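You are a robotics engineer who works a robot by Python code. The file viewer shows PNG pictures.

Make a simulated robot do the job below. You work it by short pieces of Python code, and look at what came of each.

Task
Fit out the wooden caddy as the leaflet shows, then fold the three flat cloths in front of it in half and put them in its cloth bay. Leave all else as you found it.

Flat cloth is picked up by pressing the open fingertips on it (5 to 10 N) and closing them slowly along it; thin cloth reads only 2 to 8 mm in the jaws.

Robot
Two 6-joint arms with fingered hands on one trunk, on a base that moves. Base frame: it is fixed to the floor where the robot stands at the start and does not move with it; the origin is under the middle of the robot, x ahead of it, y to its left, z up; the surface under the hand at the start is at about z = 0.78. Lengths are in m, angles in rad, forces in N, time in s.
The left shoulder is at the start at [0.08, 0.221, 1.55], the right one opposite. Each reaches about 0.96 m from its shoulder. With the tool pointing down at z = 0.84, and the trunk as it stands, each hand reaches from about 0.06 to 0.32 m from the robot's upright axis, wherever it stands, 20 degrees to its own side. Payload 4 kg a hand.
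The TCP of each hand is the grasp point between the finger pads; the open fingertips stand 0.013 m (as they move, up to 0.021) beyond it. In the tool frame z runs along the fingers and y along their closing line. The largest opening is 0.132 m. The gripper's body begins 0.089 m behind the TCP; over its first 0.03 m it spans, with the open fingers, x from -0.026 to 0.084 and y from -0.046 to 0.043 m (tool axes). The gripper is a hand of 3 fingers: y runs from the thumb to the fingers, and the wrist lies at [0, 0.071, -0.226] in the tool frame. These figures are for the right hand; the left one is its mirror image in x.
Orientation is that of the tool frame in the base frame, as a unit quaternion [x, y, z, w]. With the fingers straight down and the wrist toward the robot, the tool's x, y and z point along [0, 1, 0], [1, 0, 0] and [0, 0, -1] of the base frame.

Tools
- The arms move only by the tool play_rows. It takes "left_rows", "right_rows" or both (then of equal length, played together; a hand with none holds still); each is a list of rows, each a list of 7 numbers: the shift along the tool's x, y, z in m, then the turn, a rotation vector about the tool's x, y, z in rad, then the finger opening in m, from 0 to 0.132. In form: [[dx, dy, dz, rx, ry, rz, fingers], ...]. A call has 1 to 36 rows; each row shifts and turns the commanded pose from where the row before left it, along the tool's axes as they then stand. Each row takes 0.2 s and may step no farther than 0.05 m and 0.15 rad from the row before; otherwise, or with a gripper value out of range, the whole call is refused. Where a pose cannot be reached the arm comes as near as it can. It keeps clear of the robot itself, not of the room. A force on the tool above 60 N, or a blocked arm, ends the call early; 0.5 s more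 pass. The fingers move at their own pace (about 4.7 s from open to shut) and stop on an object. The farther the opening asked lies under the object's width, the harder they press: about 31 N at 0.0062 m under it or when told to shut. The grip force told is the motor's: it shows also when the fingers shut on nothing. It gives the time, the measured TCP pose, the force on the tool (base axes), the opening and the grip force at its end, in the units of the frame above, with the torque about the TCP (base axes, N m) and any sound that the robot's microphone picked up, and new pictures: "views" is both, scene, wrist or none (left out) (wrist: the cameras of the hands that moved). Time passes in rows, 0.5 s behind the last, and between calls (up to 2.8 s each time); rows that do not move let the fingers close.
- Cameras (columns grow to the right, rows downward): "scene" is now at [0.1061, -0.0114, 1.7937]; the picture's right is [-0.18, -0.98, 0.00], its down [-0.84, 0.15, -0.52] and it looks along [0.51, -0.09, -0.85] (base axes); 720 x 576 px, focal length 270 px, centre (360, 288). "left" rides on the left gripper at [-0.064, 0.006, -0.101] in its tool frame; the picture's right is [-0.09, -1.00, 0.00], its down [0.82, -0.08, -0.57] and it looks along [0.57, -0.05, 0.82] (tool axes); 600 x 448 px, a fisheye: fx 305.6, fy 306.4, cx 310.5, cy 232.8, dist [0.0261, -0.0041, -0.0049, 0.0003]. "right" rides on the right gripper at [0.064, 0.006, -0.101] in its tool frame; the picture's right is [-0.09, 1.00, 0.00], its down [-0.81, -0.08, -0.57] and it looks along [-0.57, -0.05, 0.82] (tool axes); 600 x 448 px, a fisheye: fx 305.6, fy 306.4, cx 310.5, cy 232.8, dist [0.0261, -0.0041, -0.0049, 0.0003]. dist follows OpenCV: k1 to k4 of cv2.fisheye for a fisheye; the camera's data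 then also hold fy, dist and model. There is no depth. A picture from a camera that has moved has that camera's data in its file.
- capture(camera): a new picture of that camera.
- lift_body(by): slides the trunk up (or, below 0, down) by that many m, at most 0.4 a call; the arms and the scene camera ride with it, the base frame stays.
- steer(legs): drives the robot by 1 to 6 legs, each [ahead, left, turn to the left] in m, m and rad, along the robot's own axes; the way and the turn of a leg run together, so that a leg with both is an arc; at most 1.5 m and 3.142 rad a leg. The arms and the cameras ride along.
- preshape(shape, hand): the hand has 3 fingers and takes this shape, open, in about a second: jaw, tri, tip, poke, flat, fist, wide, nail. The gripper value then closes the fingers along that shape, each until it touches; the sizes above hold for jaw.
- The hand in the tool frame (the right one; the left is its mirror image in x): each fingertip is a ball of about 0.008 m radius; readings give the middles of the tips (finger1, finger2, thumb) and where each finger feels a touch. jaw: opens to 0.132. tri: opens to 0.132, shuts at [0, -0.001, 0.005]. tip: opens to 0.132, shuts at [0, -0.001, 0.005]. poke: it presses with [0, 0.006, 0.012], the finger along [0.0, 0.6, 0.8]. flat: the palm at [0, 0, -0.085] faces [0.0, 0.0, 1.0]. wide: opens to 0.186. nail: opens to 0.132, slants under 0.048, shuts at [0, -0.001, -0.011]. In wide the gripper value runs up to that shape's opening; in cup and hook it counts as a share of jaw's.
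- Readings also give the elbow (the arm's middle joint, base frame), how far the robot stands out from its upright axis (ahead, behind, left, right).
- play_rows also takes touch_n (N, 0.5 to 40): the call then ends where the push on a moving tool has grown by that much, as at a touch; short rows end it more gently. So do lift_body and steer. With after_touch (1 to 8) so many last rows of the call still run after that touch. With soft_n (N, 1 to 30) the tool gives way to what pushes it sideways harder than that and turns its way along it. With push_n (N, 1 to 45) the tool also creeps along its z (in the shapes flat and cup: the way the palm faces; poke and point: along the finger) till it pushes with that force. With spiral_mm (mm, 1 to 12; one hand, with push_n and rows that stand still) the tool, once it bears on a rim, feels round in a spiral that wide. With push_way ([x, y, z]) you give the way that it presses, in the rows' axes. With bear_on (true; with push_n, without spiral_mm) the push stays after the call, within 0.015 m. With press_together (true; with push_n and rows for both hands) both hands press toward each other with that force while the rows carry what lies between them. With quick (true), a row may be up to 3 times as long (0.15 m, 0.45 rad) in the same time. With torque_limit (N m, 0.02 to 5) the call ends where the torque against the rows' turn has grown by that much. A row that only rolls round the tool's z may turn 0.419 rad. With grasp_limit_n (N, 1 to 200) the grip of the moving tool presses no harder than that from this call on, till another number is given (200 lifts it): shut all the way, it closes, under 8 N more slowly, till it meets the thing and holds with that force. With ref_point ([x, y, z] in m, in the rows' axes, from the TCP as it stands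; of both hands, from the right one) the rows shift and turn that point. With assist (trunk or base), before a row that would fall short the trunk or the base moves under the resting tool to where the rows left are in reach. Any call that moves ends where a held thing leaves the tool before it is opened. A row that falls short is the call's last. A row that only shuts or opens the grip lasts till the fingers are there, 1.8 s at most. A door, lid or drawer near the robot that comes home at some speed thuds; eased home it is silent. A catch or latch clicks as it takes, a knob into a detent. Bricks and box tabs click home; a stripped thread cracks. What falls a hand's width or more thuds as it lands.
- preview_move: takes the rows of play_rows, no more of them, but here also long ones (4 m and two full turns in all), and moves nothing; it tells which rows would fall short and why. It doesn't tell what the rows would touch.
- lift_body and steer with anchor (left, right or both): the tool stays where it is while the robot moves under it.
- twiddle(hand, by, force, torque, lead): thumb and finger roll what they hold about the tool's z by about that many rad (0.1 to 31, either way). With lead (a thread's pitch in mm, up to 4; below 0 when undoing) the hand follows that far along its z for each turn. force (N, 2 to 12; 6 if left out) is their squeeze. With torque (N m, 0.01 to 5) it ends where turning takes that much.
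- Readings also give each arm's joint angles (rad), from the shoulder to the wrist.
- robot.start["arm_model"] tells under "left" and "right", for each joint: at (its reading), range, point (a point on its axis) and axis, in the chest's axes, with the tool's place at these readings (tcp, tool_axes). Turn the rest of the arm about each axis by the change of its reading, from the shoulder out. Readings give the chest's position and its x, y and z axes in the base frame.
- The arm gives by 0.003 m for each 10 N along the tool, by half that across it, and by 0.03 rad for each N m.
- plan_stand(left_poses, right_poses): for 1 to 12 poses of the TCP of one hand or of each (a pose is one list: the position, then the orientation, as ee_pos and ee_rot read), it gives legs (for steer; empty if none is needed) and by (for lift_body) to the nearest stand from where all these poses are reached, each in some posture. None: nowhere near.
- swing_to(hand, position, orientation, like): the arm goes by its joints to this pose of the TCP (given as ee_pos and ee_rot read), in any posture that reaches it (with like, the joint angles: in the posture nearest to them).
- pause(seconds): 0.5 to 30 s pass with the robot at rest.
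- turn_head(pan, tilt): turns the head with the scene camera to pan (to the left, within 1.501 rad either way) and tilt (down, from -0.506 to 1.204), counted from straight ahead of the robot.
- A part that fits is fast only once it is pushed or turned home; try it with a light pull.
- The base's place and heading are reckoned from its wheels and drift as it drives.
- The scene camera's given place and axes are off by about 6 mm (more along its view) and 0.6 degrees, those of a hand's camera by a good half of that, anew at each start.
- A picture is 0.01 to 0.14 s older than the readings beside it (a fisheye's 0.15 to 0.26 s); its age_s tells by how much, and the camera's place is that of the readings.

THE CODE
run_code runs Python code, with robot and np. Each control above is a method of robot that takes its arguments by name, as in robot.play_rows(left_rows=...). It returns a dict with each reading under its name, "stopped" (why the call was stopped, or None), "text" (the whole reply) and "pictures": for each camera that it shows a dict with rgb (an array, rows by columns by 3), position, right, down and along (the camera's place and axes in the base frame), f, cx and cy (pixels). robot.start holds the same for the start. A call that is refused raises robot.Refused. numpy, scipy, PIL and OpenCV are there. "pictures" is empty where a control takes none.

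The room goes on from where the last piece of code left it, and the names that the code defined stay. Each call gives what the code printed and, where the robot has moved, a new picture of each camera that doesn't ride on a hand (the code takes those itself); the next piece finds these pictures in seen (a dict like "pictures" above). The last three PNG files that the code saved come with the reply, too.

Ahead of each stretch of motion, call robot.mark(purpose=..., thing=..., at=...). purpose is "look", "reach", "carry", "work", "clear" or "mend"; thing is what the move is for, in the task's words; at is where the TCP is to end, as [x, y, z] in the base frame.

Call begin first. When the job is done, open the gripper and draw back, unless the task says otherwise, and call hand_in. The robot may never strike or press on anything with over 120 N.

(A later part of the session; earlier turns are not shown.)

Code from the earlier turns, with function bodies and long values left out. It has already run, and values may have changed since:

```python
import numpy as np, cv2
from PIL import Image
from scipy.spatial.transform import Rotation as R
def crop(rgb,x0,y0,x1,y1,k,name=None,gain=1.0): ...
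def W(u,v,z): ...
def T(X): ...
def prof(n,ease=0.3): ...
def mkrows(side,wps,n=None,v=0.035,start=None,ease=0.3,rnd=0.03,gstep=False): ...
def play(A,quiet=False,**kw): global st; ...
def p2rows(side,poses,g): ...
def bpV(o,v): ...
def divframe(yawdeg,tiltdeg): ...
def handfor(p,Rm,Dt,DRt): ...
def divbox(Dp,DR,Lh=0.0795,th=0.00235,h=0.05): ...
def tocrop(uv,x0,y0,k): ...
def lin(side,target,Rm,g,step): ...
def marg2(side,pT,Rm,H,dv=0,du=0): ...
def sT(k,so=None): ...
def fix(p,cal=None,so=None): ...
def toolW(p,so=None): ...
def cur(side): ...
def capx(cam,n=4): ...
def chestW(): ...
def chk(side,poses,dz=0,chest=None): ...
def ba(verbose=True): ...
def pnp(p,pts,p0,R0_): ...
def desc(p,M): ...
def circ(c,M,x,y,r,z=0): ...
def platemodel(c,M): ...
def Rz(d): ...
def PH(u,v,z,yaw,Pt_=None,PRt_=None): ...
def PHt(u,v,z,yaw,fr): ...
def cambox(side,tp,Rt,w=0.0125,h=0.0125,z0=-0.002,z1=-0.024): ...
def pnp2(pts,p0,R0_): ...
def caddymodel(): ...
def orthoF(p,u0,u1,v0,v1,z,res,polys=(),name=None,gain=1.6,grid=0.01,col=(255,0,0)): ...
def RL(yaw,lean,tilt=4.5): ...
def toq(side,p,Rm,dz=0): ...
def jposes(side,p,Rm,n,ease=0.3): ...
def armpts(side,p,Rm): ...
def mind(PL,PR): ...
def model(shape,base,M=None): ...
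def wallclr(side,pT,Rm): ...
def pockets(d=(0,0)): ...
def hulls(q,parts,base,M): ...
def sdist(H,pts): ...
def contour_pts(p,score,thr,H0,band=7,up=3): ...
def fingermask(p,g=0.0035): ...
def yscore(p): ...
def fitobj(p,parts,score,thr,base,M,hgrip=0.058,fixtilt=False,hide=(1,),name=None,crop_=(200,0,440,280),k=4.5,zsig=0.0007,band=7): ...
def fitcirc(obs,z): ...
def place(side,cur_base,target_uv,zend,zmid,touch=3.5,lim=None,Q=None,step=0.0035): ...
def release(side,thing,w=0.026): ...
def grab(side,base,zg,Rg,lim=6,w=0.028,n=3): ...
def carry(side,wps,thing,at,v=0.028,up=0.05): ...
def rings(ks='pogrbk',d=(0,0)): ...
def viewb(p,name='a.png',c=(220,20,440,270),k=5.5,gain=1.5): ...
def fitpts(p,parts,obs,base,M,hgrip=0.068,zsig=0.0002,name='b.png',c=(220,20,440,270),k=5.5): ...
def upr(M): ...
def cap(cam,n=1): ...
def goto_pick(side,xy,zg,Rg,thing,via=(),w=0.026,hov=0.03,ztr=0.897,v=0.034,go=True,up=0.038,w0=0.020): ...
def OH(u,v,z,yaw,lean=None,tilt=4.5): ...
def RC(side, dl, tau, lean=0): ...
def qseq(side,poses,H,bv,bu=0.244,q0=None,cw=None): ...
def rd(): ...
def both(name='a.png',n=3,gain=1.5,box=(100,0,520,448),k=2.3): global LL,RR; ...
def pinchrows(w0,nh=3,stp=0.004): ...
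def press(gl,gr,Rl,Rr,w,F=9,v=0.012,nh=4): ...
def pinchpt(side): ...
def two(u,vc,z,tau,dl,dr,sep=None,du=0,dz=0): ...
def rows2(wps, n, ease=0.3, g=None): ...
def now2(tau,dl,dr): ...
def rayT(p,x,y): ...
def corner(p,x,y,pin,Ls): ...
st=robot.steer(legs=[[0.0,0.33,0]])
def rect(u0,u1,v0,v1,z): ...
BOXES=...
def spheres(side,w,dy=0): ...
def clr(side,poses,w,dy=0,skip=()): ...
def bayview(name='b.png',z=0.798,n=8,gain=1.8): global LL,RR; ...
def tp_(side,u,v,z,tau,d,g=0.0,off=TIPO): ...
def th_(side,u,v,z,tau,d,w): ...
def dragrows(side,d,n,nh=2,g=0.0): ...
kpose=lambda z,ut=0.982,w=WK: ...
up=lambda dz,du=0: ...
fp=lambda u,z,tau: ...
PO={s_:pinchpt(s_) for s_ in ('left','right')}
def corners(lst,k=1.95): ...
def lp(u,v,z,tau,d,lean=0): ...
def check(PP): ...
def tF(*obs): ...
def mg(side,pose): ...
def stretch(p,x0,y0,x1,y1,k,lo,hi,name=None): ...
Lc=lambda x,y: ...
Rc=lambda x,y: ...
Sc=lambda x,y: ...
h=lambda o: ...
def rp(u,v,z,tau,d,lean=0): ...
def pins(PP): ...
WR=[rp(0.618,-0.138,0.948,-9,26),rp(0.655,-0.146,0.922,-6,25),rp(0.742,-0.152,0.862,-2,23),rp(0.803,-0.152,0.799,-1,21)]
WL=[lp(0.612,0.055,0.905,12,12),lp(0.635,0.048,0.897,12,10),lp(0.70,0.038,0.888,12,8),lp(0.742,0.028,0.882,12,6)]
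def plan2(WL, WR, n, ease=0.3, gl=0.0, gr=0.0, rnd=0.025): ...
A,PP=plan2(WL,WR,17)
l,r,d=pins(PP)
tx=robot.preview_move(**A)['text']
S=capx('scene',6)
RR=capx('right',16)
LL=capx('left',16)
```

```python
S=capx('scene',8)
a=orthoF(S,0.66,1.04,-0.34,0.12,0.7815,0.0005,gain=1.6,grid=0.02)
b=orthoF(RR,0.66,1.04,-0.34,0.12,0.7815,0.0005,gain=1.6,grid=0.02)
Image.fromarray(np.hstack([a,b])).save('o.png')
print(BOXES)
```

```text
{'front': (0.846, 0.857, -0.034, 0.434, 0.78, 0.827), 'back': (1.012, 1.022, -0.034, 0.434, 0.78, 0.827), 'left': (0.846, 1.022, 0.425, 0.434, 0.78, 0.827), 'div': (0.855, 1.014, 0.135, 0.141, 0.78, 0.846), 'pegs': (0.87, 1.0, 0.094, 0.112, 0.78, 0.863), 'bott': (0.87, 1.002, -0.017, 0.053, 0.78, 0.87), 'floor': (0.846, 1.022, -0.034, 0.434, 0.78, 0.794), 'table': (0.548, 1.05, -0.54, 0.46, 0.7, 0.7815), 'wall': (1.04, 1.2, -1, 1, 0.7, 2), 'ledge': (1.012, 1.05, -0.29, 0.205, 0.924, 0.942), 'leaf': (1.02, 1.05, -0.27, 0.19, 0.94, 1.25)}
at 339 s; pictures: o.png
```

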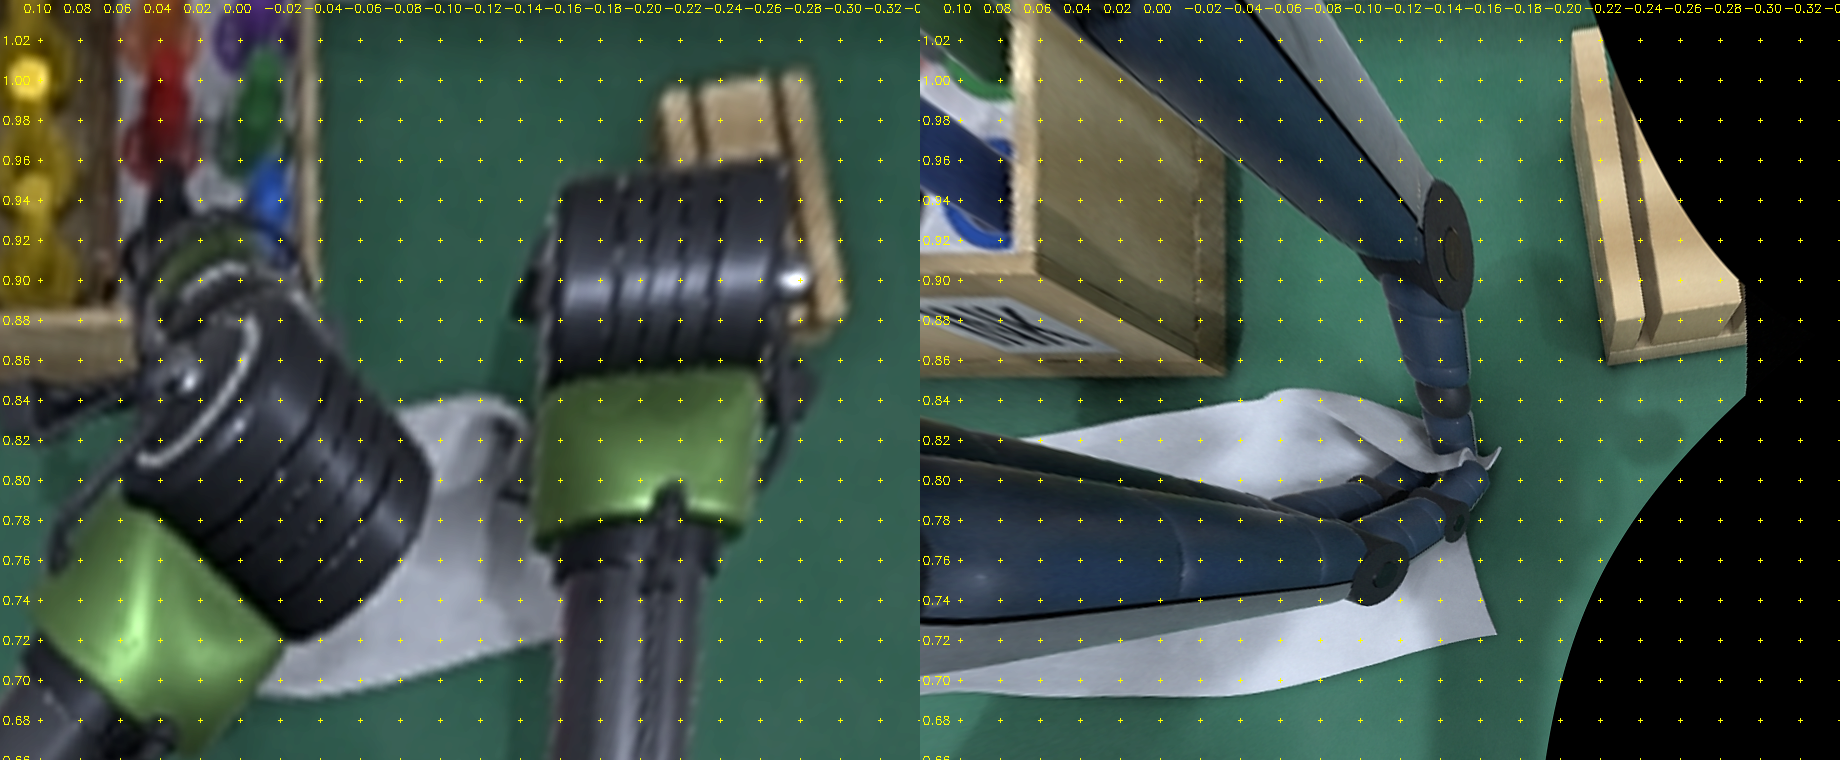

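```python
WR=[rp(0.84,-0.144,0.816,-1,19),rp(0.882,-0.134,0.80,-1,16)]
WL=[lp(0.763,0.03,0.88,12,5),lp(0.783,0.033,0.876,12,4)]
A,PP=plan2(WL,WR,7)
check(PP);l,r,d=pins(PP);print(d.round(3))
BOXES['stand']=(0.856,0.98,-0.30,-0.206,0.78,0.81)
tx=robot.preview_move(**A)['text'];print(tx[:60])
print(clr('right',PP['right'],0.0),clr('left',PP['left'],0.0))
if tx.startswith('every') and min(mind(PP['left'],PP['right']))>=0.135:
    robot.mark(purpose='mend',thing='white cloth',at=[float(x) for x in PP['right'][-1][0]])
    play(A,quiet=True);rd()
    both('a.png',6,1.4,(0,0,600,448),1.6)
    a=orthoF(LL,0.66,0.98,-0.22,0.12,0.785,0.00036,gain=1.6,grid=0.02);b=orthoF(RR,0.66,0.98,-0.22,0.12,0.785,0.00036,gain=1.6,grid=0.02)
    Image.fromarray(np.hstack([a,b])).save('o.png')
```

```text
left [0.68 0.67 0.66 0.64 0.63 0.62 0.62] dq 0.02 [-0.71  0.23  0.    1.71 -0.61 -1.25 -2.38]
right [0.23 0.22 0.21 0.2  0.19 0.19 0.18] dq 0.06 [-0.01  0.27  0.    1.49 -0.21 -1.11 -2.82]
arms [0.15 0.15 0.15 0.15 0.14 0.14 0.14]
[0.206 0.204 0.202 0.203 0.205 0.207 0.208]
every row is in reach
left fingertips at the last pose, as n
[('table', (0.0066, 6)), ('stand', (0.0493, 0)), ('front', (0.0659, 6))] [('front', (0.0621, 6)), ('bott', (0.0633, 6)), ('table', (0.0811, 6))]
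left [0.7846 0.0332 0.8772] F [0.5, -1.0, -1.2] w 0.0086 gf 26.3 touch None tips [[-0.0118, 0.0078, 0.0034], [0.012, 0.0084, 0.0035], [0.0, -0.0033, -0.0012]]
right [ 0.8681 -0.1302  0.8004] F [-0.2, 0.2, 0.4] w 0.0092 gf 31.5 touch None tips [[0.0115, -0.0091, -0.0004], [-0.0122, -0.0048, 0.0021], [0.0002, -0.0201, 0.0007]]
stopped None 344.5
at 345 s; pictures: scene, a.png, o.png
```

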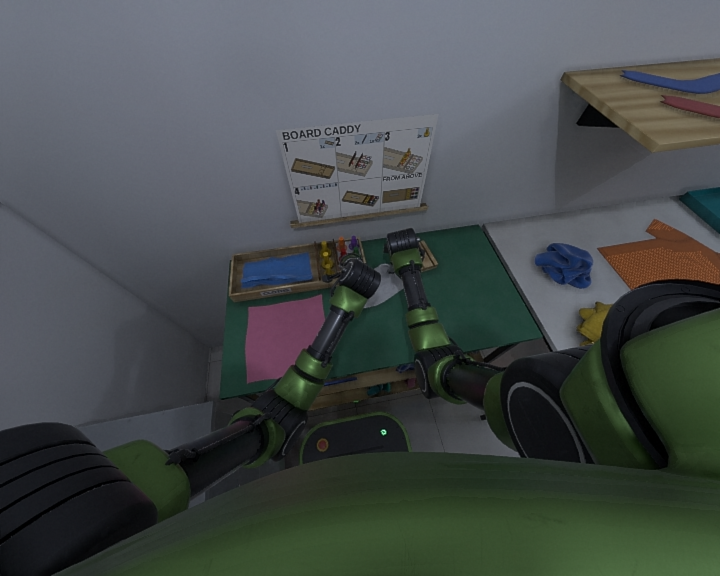

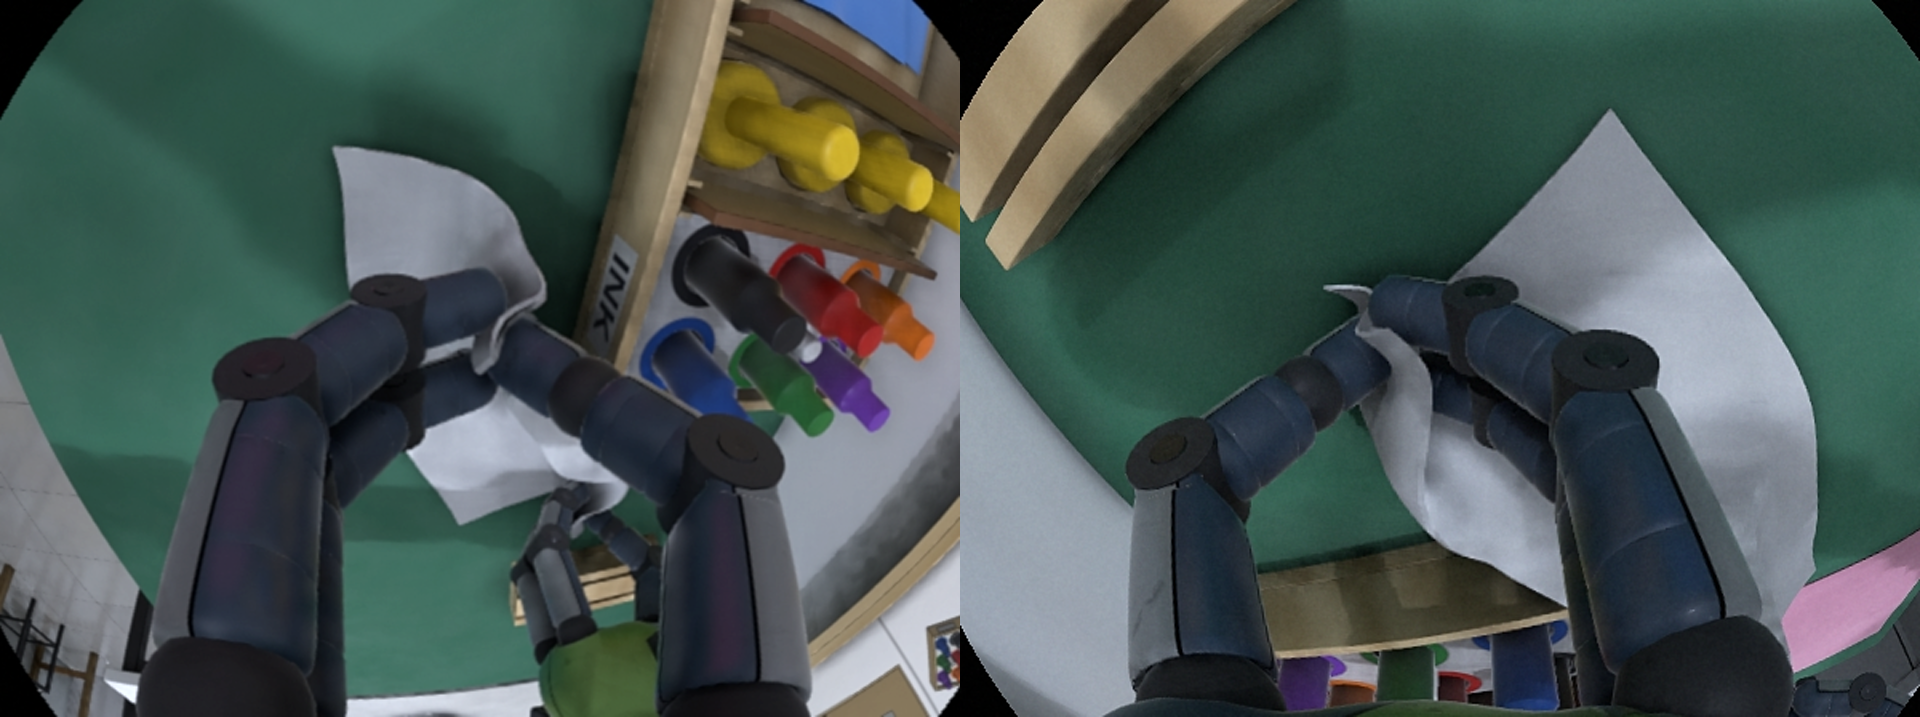

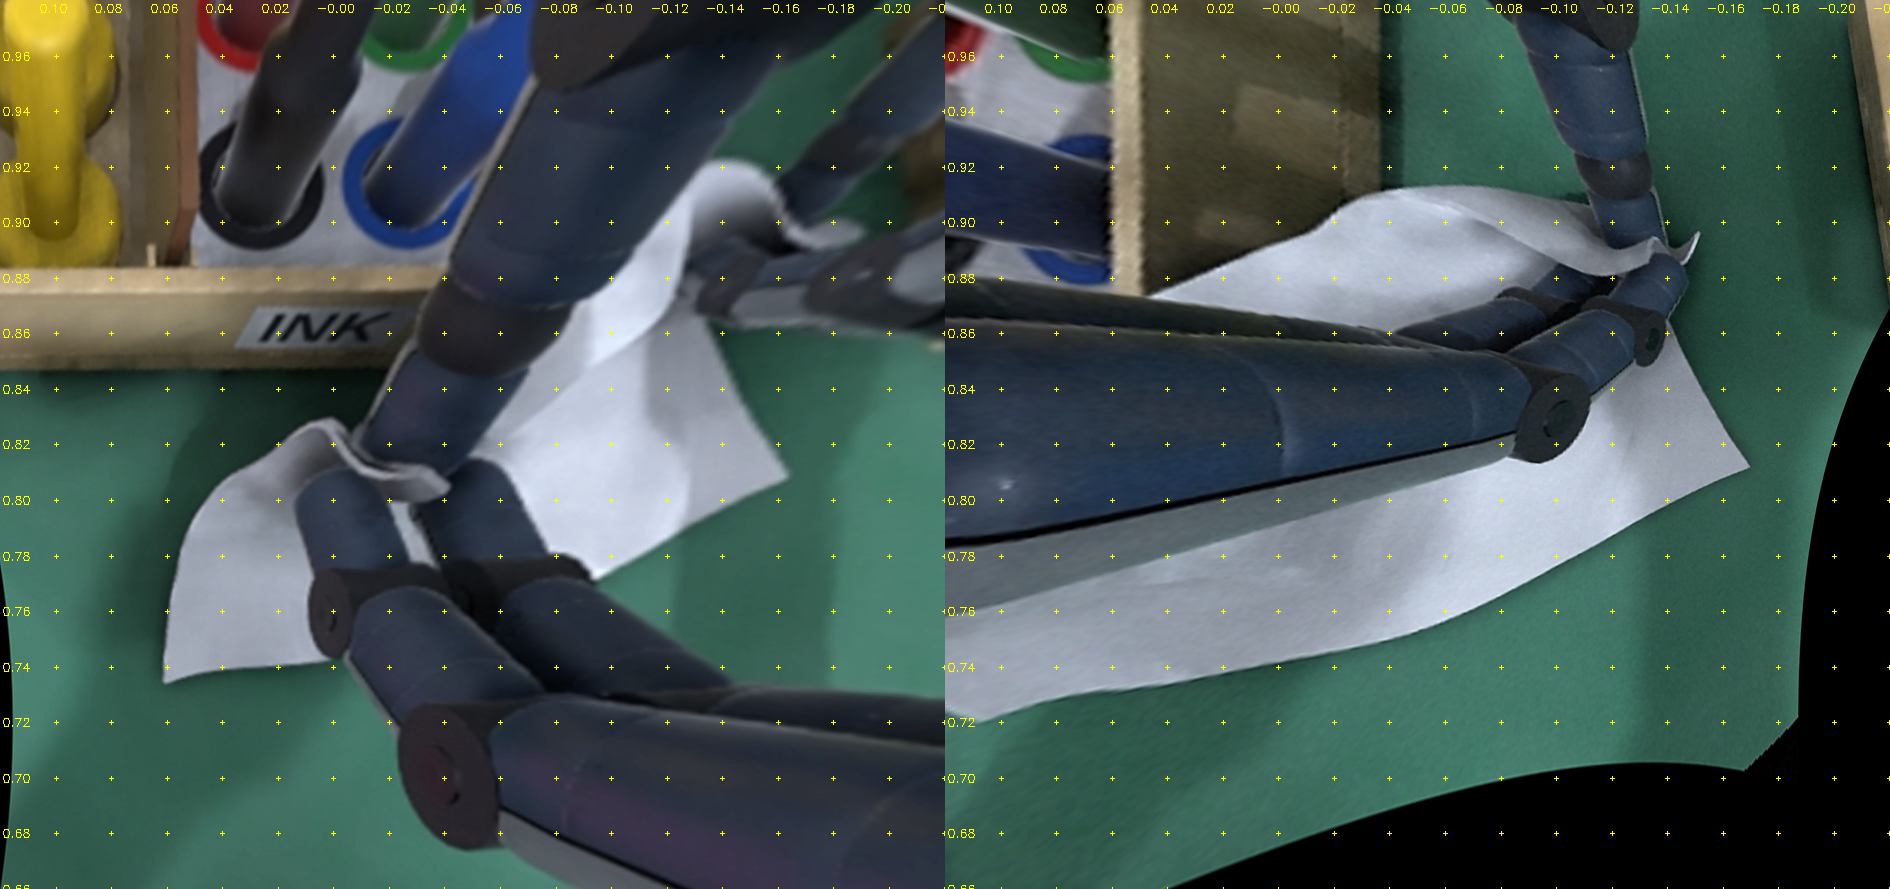

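```python
p0,M0=cur('right');th0=T(p0+M0@np.array(st['right_fingertips'][2]));print(th0)
n=21;poses=[];ws=[]
zc=0.7926
poses.append((W(*T(p0)[:2],0.7955),M0));ws.append(0.0)
poses.append((W(*T(p0)[:2],zc),M0));ws.append(0.0)
for i in range(n):
    t=i/(n-1);w=0.022+0.11*t
    M=RC('right',16-2*t,-1+0.3*t);th=np.array([th0[0],th0[1]])*(1-t)+np.array([0.83,-0.126])*t
    y=T(M[:,1]);c=th+(w/2+0.009)*y[:2]
    poses.append((W(c[0],c[1],zc),M));ws.append(w)
poses.append(poses[-1]);ws.append(0.132)
rr=p2rows('right',poses,0.0)
for r_,w in zip(rr,ws): r_[6]=float(min(w,0.132))
rl,pl=mkrows('left',[lp(0.778,0.075,0.858,14,10)],n=len(rr)-3)
rl=[[0,0,0,0,0,0,0.0]]*2+rl+[[0,0,0,0,0,0,0.0]];pl=[cur('left')]*2+pl+[pl[-1]]
for r_ in rl: r_[6]=0.0
A={'left_rows':rl,'right_rows':rr};PP={'left':pl,'right':poses}
check(PP);print(np.array(rr).round(4)[[0,1,2,3,10,-2,-1]])
print([round(float(np.linalg.norm(T(a[0]+a[1]@PO['left'])-T(b[0]+b[1]@np.array([0,-max(w,0.022)/2-0.009,0.012])))),3) for a,b,w in zip(pl,poses,ws)])
tx=robot.preview_move(**A)['text'];print(tx[:60])
print(clr('right',poses[-3:],0.132,skip=('table',)),clr('right',poses[:6],0.04,skip=('table',)),clr('left',pl,0.0))
```

```text
[ 0.88751474 -0.13583486  0.79948415]
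left [0.62 0.62 0.62 0.62 0.63 0.63 0.63 0.64 0.65 0.65 0.66 0.66 0.67 0.67 0.68 0.68 0.69 0.7  0.7  0.71 0.71 0.71 0.71 0.71] dq 0.01 [-0.66  0.14  0.    1.77 -0.66 -1.22 -2.29]
right [0.18 0.18 0.19 0.19 0.19 0.19 0.19 0.19 0.19 0.19 0.19 0.19 0.19 0.19 0.19 0.19 0.19 0.19 0.19 0.19 0.2  0.2  0.2  0.2 ] dq 0.02 [-0.07 -0.03  0.    1.84 -0.22 -1.16 -2.8 ]
arms [0.14 0.14 0.14 0.14 0.15 0.15 0.15 0.15 0.15 0.15 0.15 0.15 0.16 0.16 0.16 0.16 0.16 0.16 0.16 0.16 0.16 0.16 0.16 0.16]
[[-0.     -0.0001  0.005   0.      0.      0.      0.    ]
 [-0.     -0.      0.0029  0.      0.      0.      0.    ]
 [ 0.0001 -0.0001 -0.     -0.002   0.0025  0.0062  0.022 ]
 [ 0.0004  0.0056  0.0001  0.0003 -0.0001 -0.0017  0.0275]
 [ 0.0004  0.0057  0.0001  0.0003 -0.0001 -0.0017  0.066 ]
 [ 0.0004  0.0057  0.0001  0.0003 -0.0001 -0.0017  0.132 ]
 [ 0.      0.      0.      0.      0.      0.      0.132 ]]
[0.219, 0.22, 0.221, 0.22, 0.219, 0.218, 0.218, 0.218, 0.218, 0.219, 0.219, 0.219, 0.22, 0.22, 0.221, 0.221, 0.222, 0.222, 0.223, 0.223, 0.223, 0.223, 0.222, 0.222]
every row is in reach
left fingertips at the last pose, as n
[('stand', (0.0656, 0)), ('front', (0.0833, 1)), ('floor', (0.0852, 1))] [('stand', (0.0525, 2)), ('front', (0.0635, 2)), ('floor', (0.0655, 2))] [('front', (0.056, 23)), ('bott', (0.0616, 11)), ('table', (0.0626, 23))]
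at 345 s; pictures: scene
```

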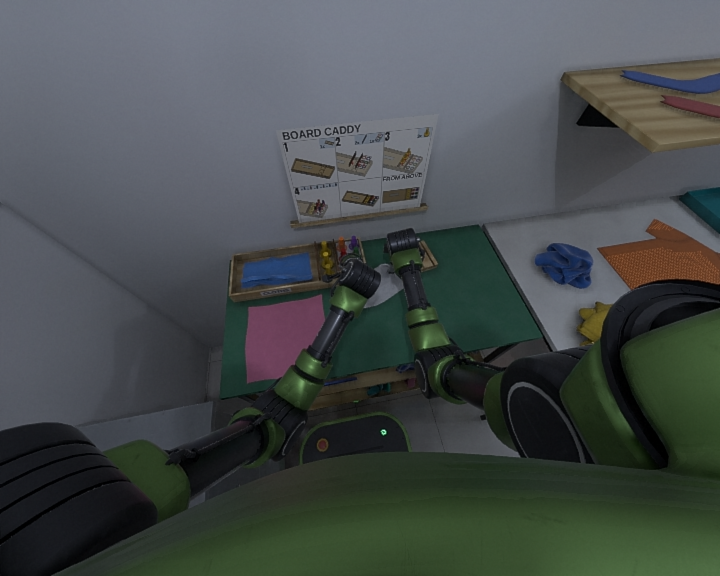

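```python
robot.mark(purpose='mend',thing='white cloth',at=[float(x) for x in poses[-1][0]])
play({k:v[:9] for k,v in A.items()},quiet=True);rd();print(st['right_torque'])
RR=capx('right',8);crop(RR['rgb'],150,40,530,400,3.4,'r1.png',1.6)
```

```text
left [0.7831 0.0449 0.8719] F [0.0, -0.8, -1.3] w 0.0086 gf 26.4 touch None tips [[-0.0118, 0.0078, 0.0034], [0.012, 0.0084, 0.0035], [0.0, -0.0033, -0.0012]]
right [ 0.8352 -0.1234  0.793 ] F [1.8, -0.4, 2.1] w 0.0429 gf 22.5 touch None tips [[0.0115, 0.0229, 0.0026], [-0.0125, 0.0235, 0.0028], [0.0006, -0.0302, 0.0026]]
stopped None 347.1
[0.03, 0.03, -0.04]
at 348 s; pictures: scene, r1.png
```

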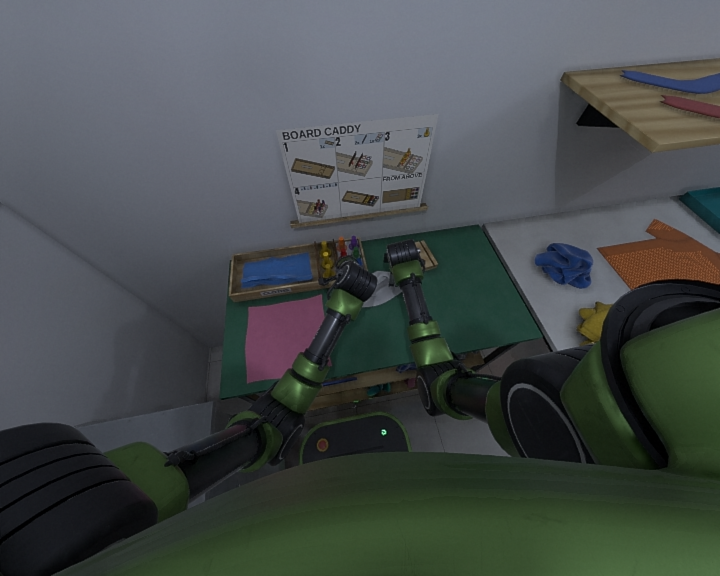

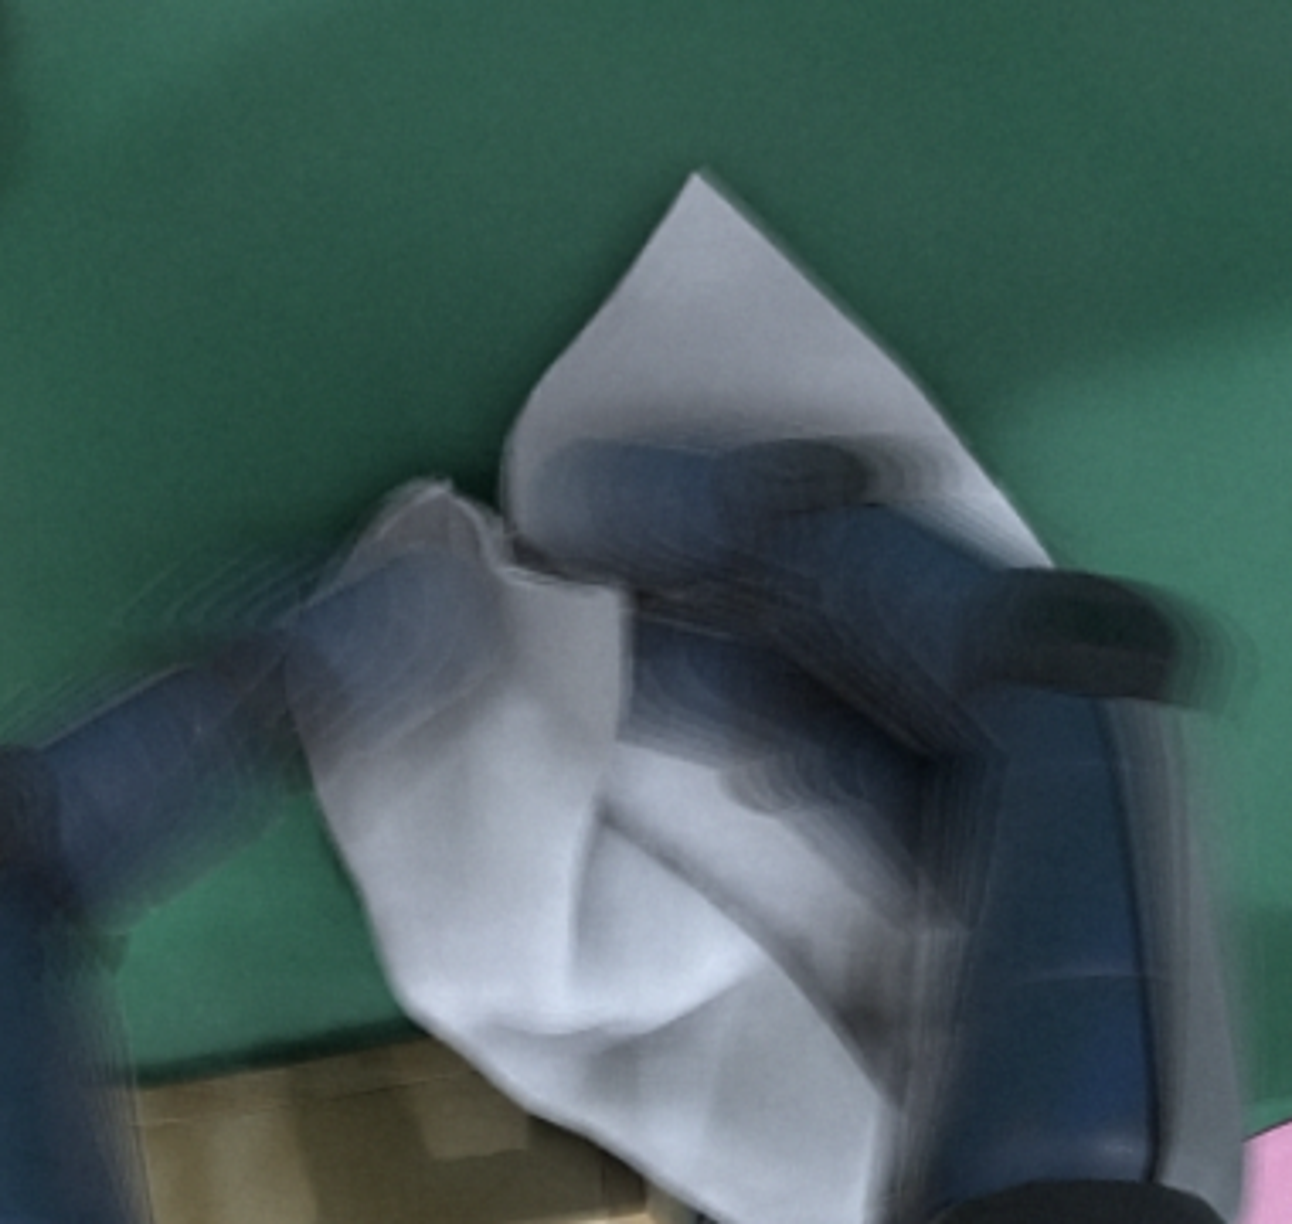

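```python
RR=capx('right',8);crop(RR['rgb'],150,40,530,400,3.4,'r1.png',1.6)
LL=capx('left',8)
a=orthoF(LL,0.66,0.98,-0.22,0.12,0.785,0.00036,gain=1.6,grid=0.02);b=orthoF(RR,0.66,0.98,-0.22,0.12,0.785,0.00036,gain=1.6,grid=0.02)
Image.fromarray(np.hstack([a,b])).save('o.png')
r=robot.capture(camera='right');print({k:v for k,v in r.items() if k not in('pictures',)})
```

```text
{'stopped': None, 'text': 'taken', 'taken': ''}
at 353 s; pictures: r1.png, o.png
```

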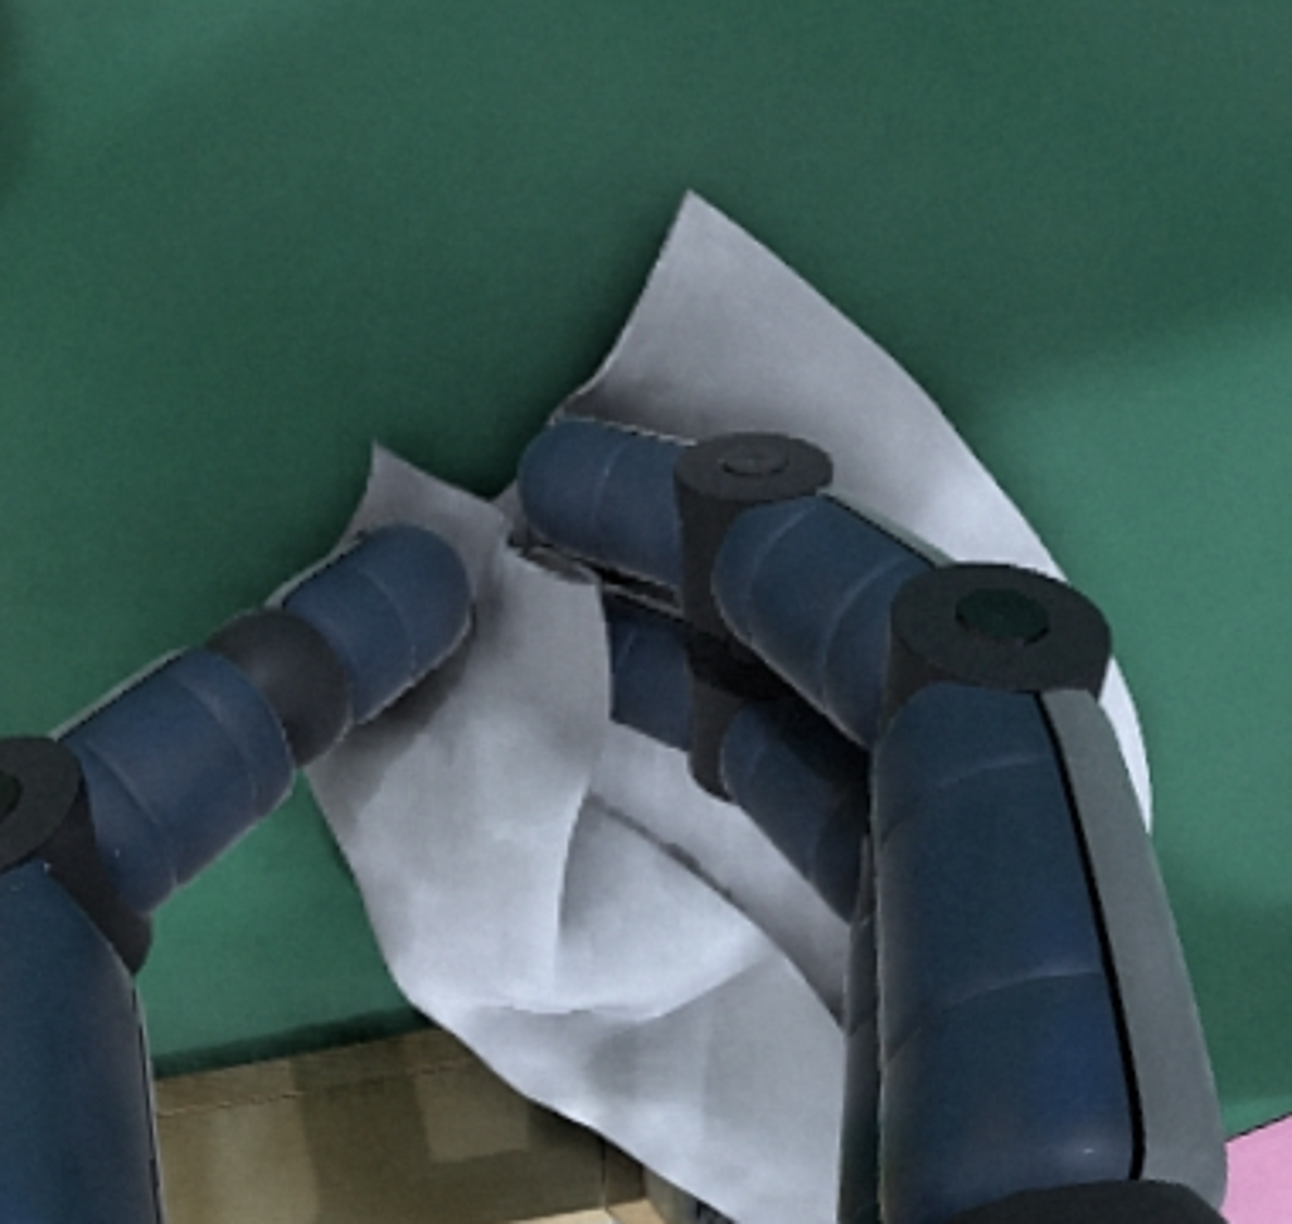

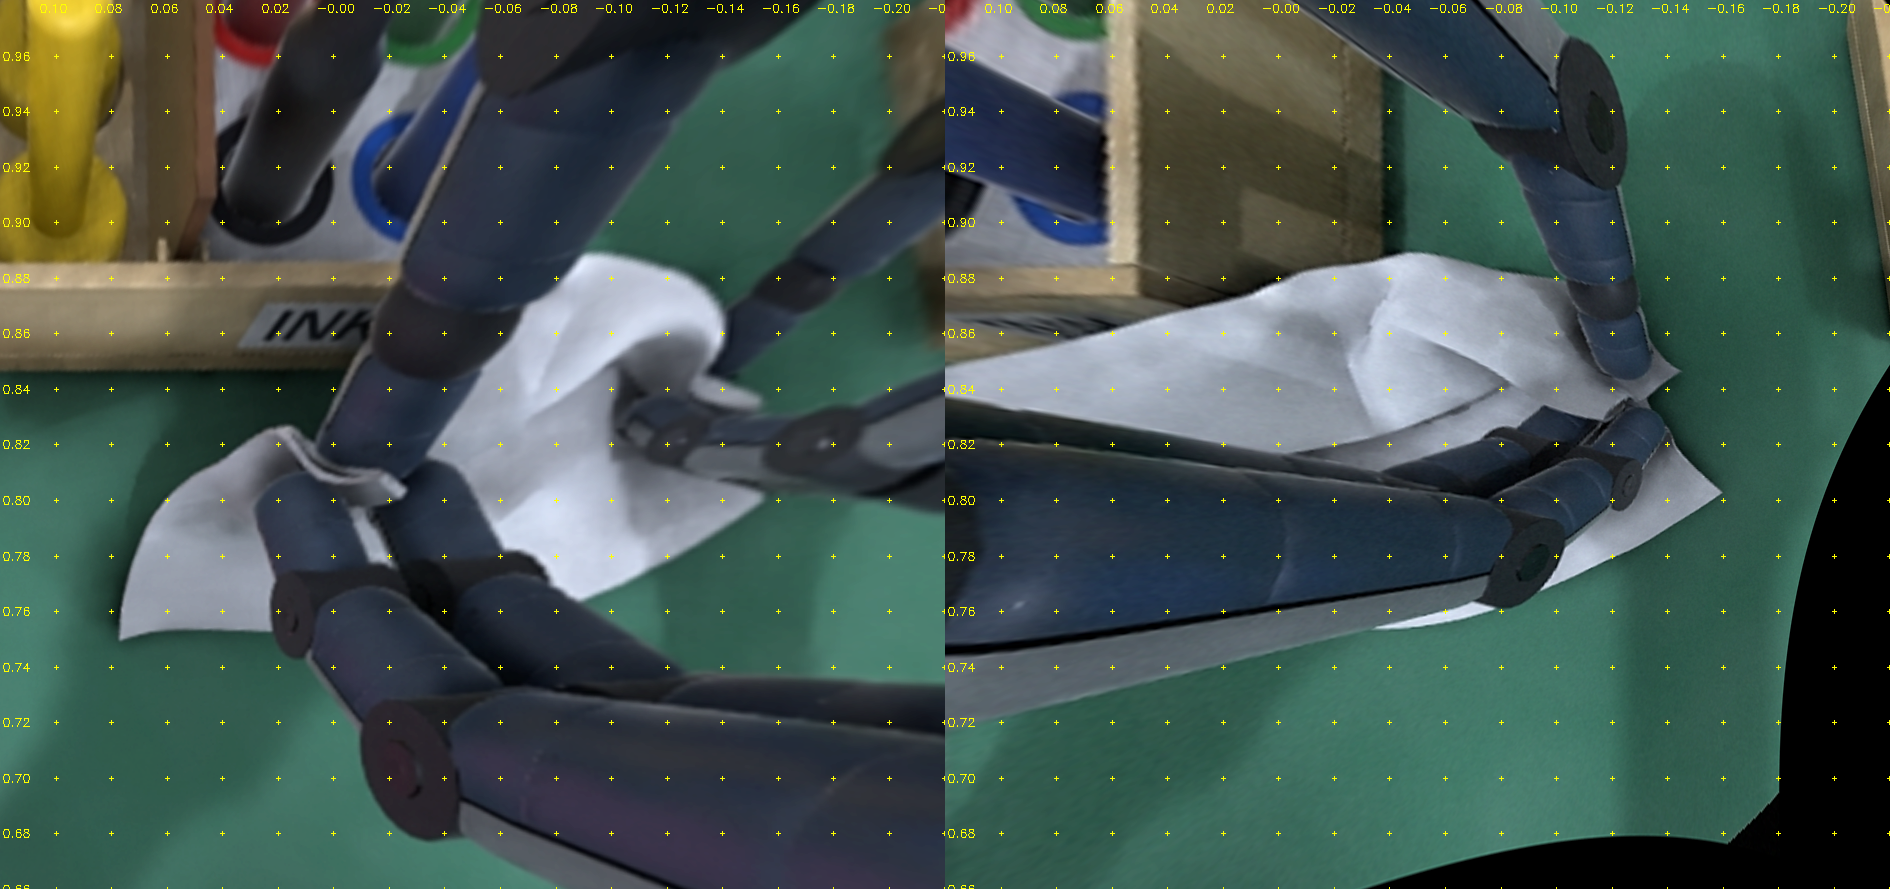

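```python
st=robot.pause(seconds=0.5);rd();print(st['text'][:1800]);print([r_[6] for r_ in A['right_rows'][:9]])
```

```text
left [0.7829 0.0451 0.8722] F [0.1, -0.5, -1.4] w 0.0086 gf 25.5 touch None tips [[-0.0118, 0.0078, 0.0034], [0.012, 0.0084, 0.0035], [0.0, -0.0033, -0.0012]]
right [ 0.8352 -0.1233  0.7946] F [-0.7, -0.4, 4.7] w 0.0114 gf 0.6 touch None tips [[0.0121, 0.0087, 0.0057], [-0.0118, 0.0088, 0.0054], [-0.0006, -0.0146, 0.0032]]
stopped None 356.1
clock: 356.1
left_ee_pos: [0.7757, 0.1178, 0.8714]
left_ee_rot: [0.765, -0.635, 0.075, -0.075]
left_force: [0.1, -0.5, -1.4]
left_mean force: [-0.04, -0.63, -1.46]
left_torque: [0.1, -0.1, 0.01]
left_grip_width: 0.0086
left_grasp_force: 25.5
left_shape: jaw
left_fingertips: [[-0.0118, 0.0078, 0.0034], [0.012, 0.0084, 0.0035], [0.0, -0.0033, -0.0012]]
left_joint angles: [-0.703, 0.206, 0.0, 1.733, -0.62, -1.26, -2.361]
left_elbow: [0.385, 0.291, 0.99]
right_ee_pos: [0.8407, -0.0457, 0.7947]
right_ee_rot: [-0.639, 0.769, 0.007, -0.007]
right_force: [-0.7, -0.4, 4.7]
right_mean force: [-0.53, -0.33, 4.62]
right_torque: [0.02, 0.12, -0.01]
right_grip_width: 0.0114
right_grasp_force: 0.6
right_shape: jaw
right_fingertips: [[0.0121, 0.0087, 0.0057], [-0.0118, 0.0088, 0.0054], [-0.0006, -0.0146, 0.0032]]
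right_joint angles: [-0.019, 0.168, 0.0, 1.621, -0.208, -1.138, -2.819]
right_elbow: [0.434, -0.072, 0.986]
trunk travel left (down, up): [-0.602, 0.238]
robot x, y, heading: [0.2338, 0.1274, 0.098]
stands out: [0.65, 0.29, 0.32, 0.32]
chest position: [0.2361, 0.1276, 1.3494]
chest axes: [[0.9953, 0.0965, -0.0017], [-0.0965, 0.9953, 0.0005], [0.0018, -0.0004, 1.0]]
head pan, tilt: [-0.18, 1.018]
[0.0, 0.0, 0.022, 0.0275, 0.033, 0.0385, 0.044, 0.0495, 0.055]
at 356 s; pictures: scene
```

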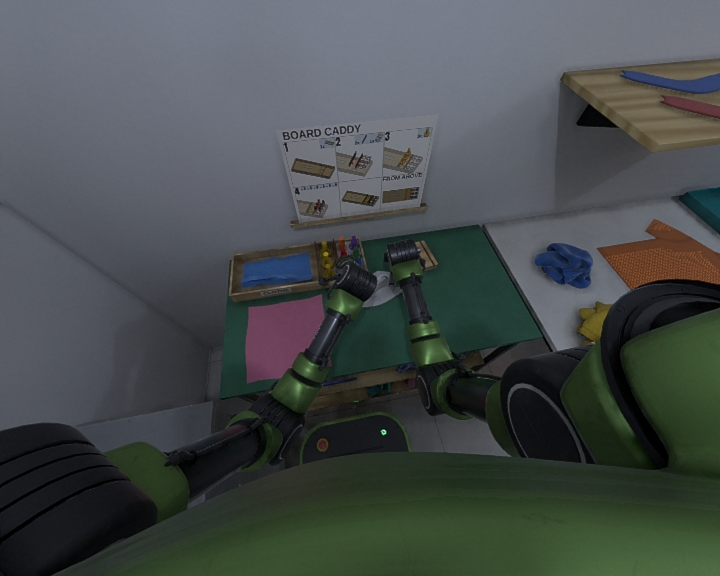

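```python
p0,M0=cur('right');c0=T(p0);n=20;poses=[]
zc=c0[2]-0.0012
for i in range(n):
    t=(i+1)/n
    M=RC('right',15.4-1.4*t,-0.9+0.1*t);c=c0[:2]*(1-t)+np.array([0.762,-0.108])*t
    poses.append((W(c[0],c[1],zc),M))
poses+= [poses[-1]]*1
rr=p2rows('right',poses,0.132)
for r_ in rr: r_[6]=0.132
rl,pl=mkrows('left',[lp(0.778,0.075,0.858,14,10)],n=n);rl+=[[0,0,0,0,0,0,0.0]];pl+=[pl[-1]]
for r_ in rl: r_[6]=0.0
A={'left_rows':rl,'right_rows':rr};PP={'left':pl,'right':poses}
print(np.array(rr).round(4)[[0,1,-2,-1]],min(mind(pl,poses)))
robot.mark(purpose='mend',thing='white cloth',at=[float(x) for x in poses[-1][0]])
play(A,quiet=True);rd()
```

```text
[[ 0.0003  0.0037  0.0013  0.0014  0.0026 -0.0062  0.132 ]
 [ 0.0002  0.0037  0.0001  0.0001 -0.     -0.0012  0.132 ]
 [ 0.0001  0.0037  0.0001  0.0001 -0.     -0.0012  0.132 ]
 [ 0.      0.      0.      0.      0.      0.      0.132 ]] 0.15
left [0.779  0.0756 0.86  ] F [0.6, -1.6, -0.7] w 0.0086 gf 26.3 touch None tips [[-0.0118, 0.0078, 0.0034], [0.012, 0.0084, 0.0035], [0.0, -0.0033, -0.0012]]
right [ 0.7632 -0.1084  0.7918] F [2.0, -0.7, 3.3] w 0.1311 gf 0.1 touch [None, None, [0.0008, -0.0756, 0.0112]] tips [[0.0121, 0.0736, 0.0043], [-0.0114, 0.0748, 0.0047], [-0.0002, -0.0755, 0.0026]]
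stopped None 363.7
at 364 s; pictures: scene
```

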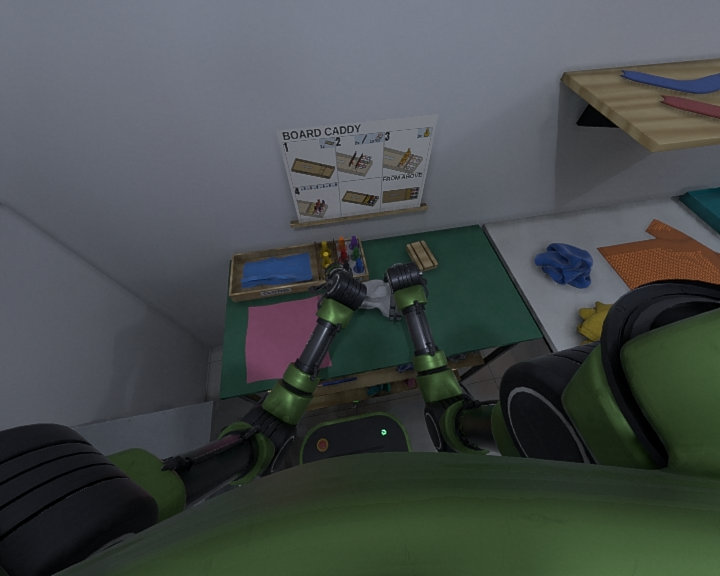

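```python
RR=capx('right',8);crop(RR['rgb'],60,40,600,448,2.6,'r1.png',1.6)
LL=capx('left',8)
a=orthoF(LL,0.62,0.92,-0.20,0.14,0.785,0.00036,gain=1.6,grid=0.02);b=orthoF(RR,0.62,0.92,-0.20,0.14,0.785,0.00036,gain=1.6,grid=0.02)
Image.fromarray(np.hstack([a,b])).save('o.png')
```

```text
at 364 s; pictures: r1.png, o.png
```

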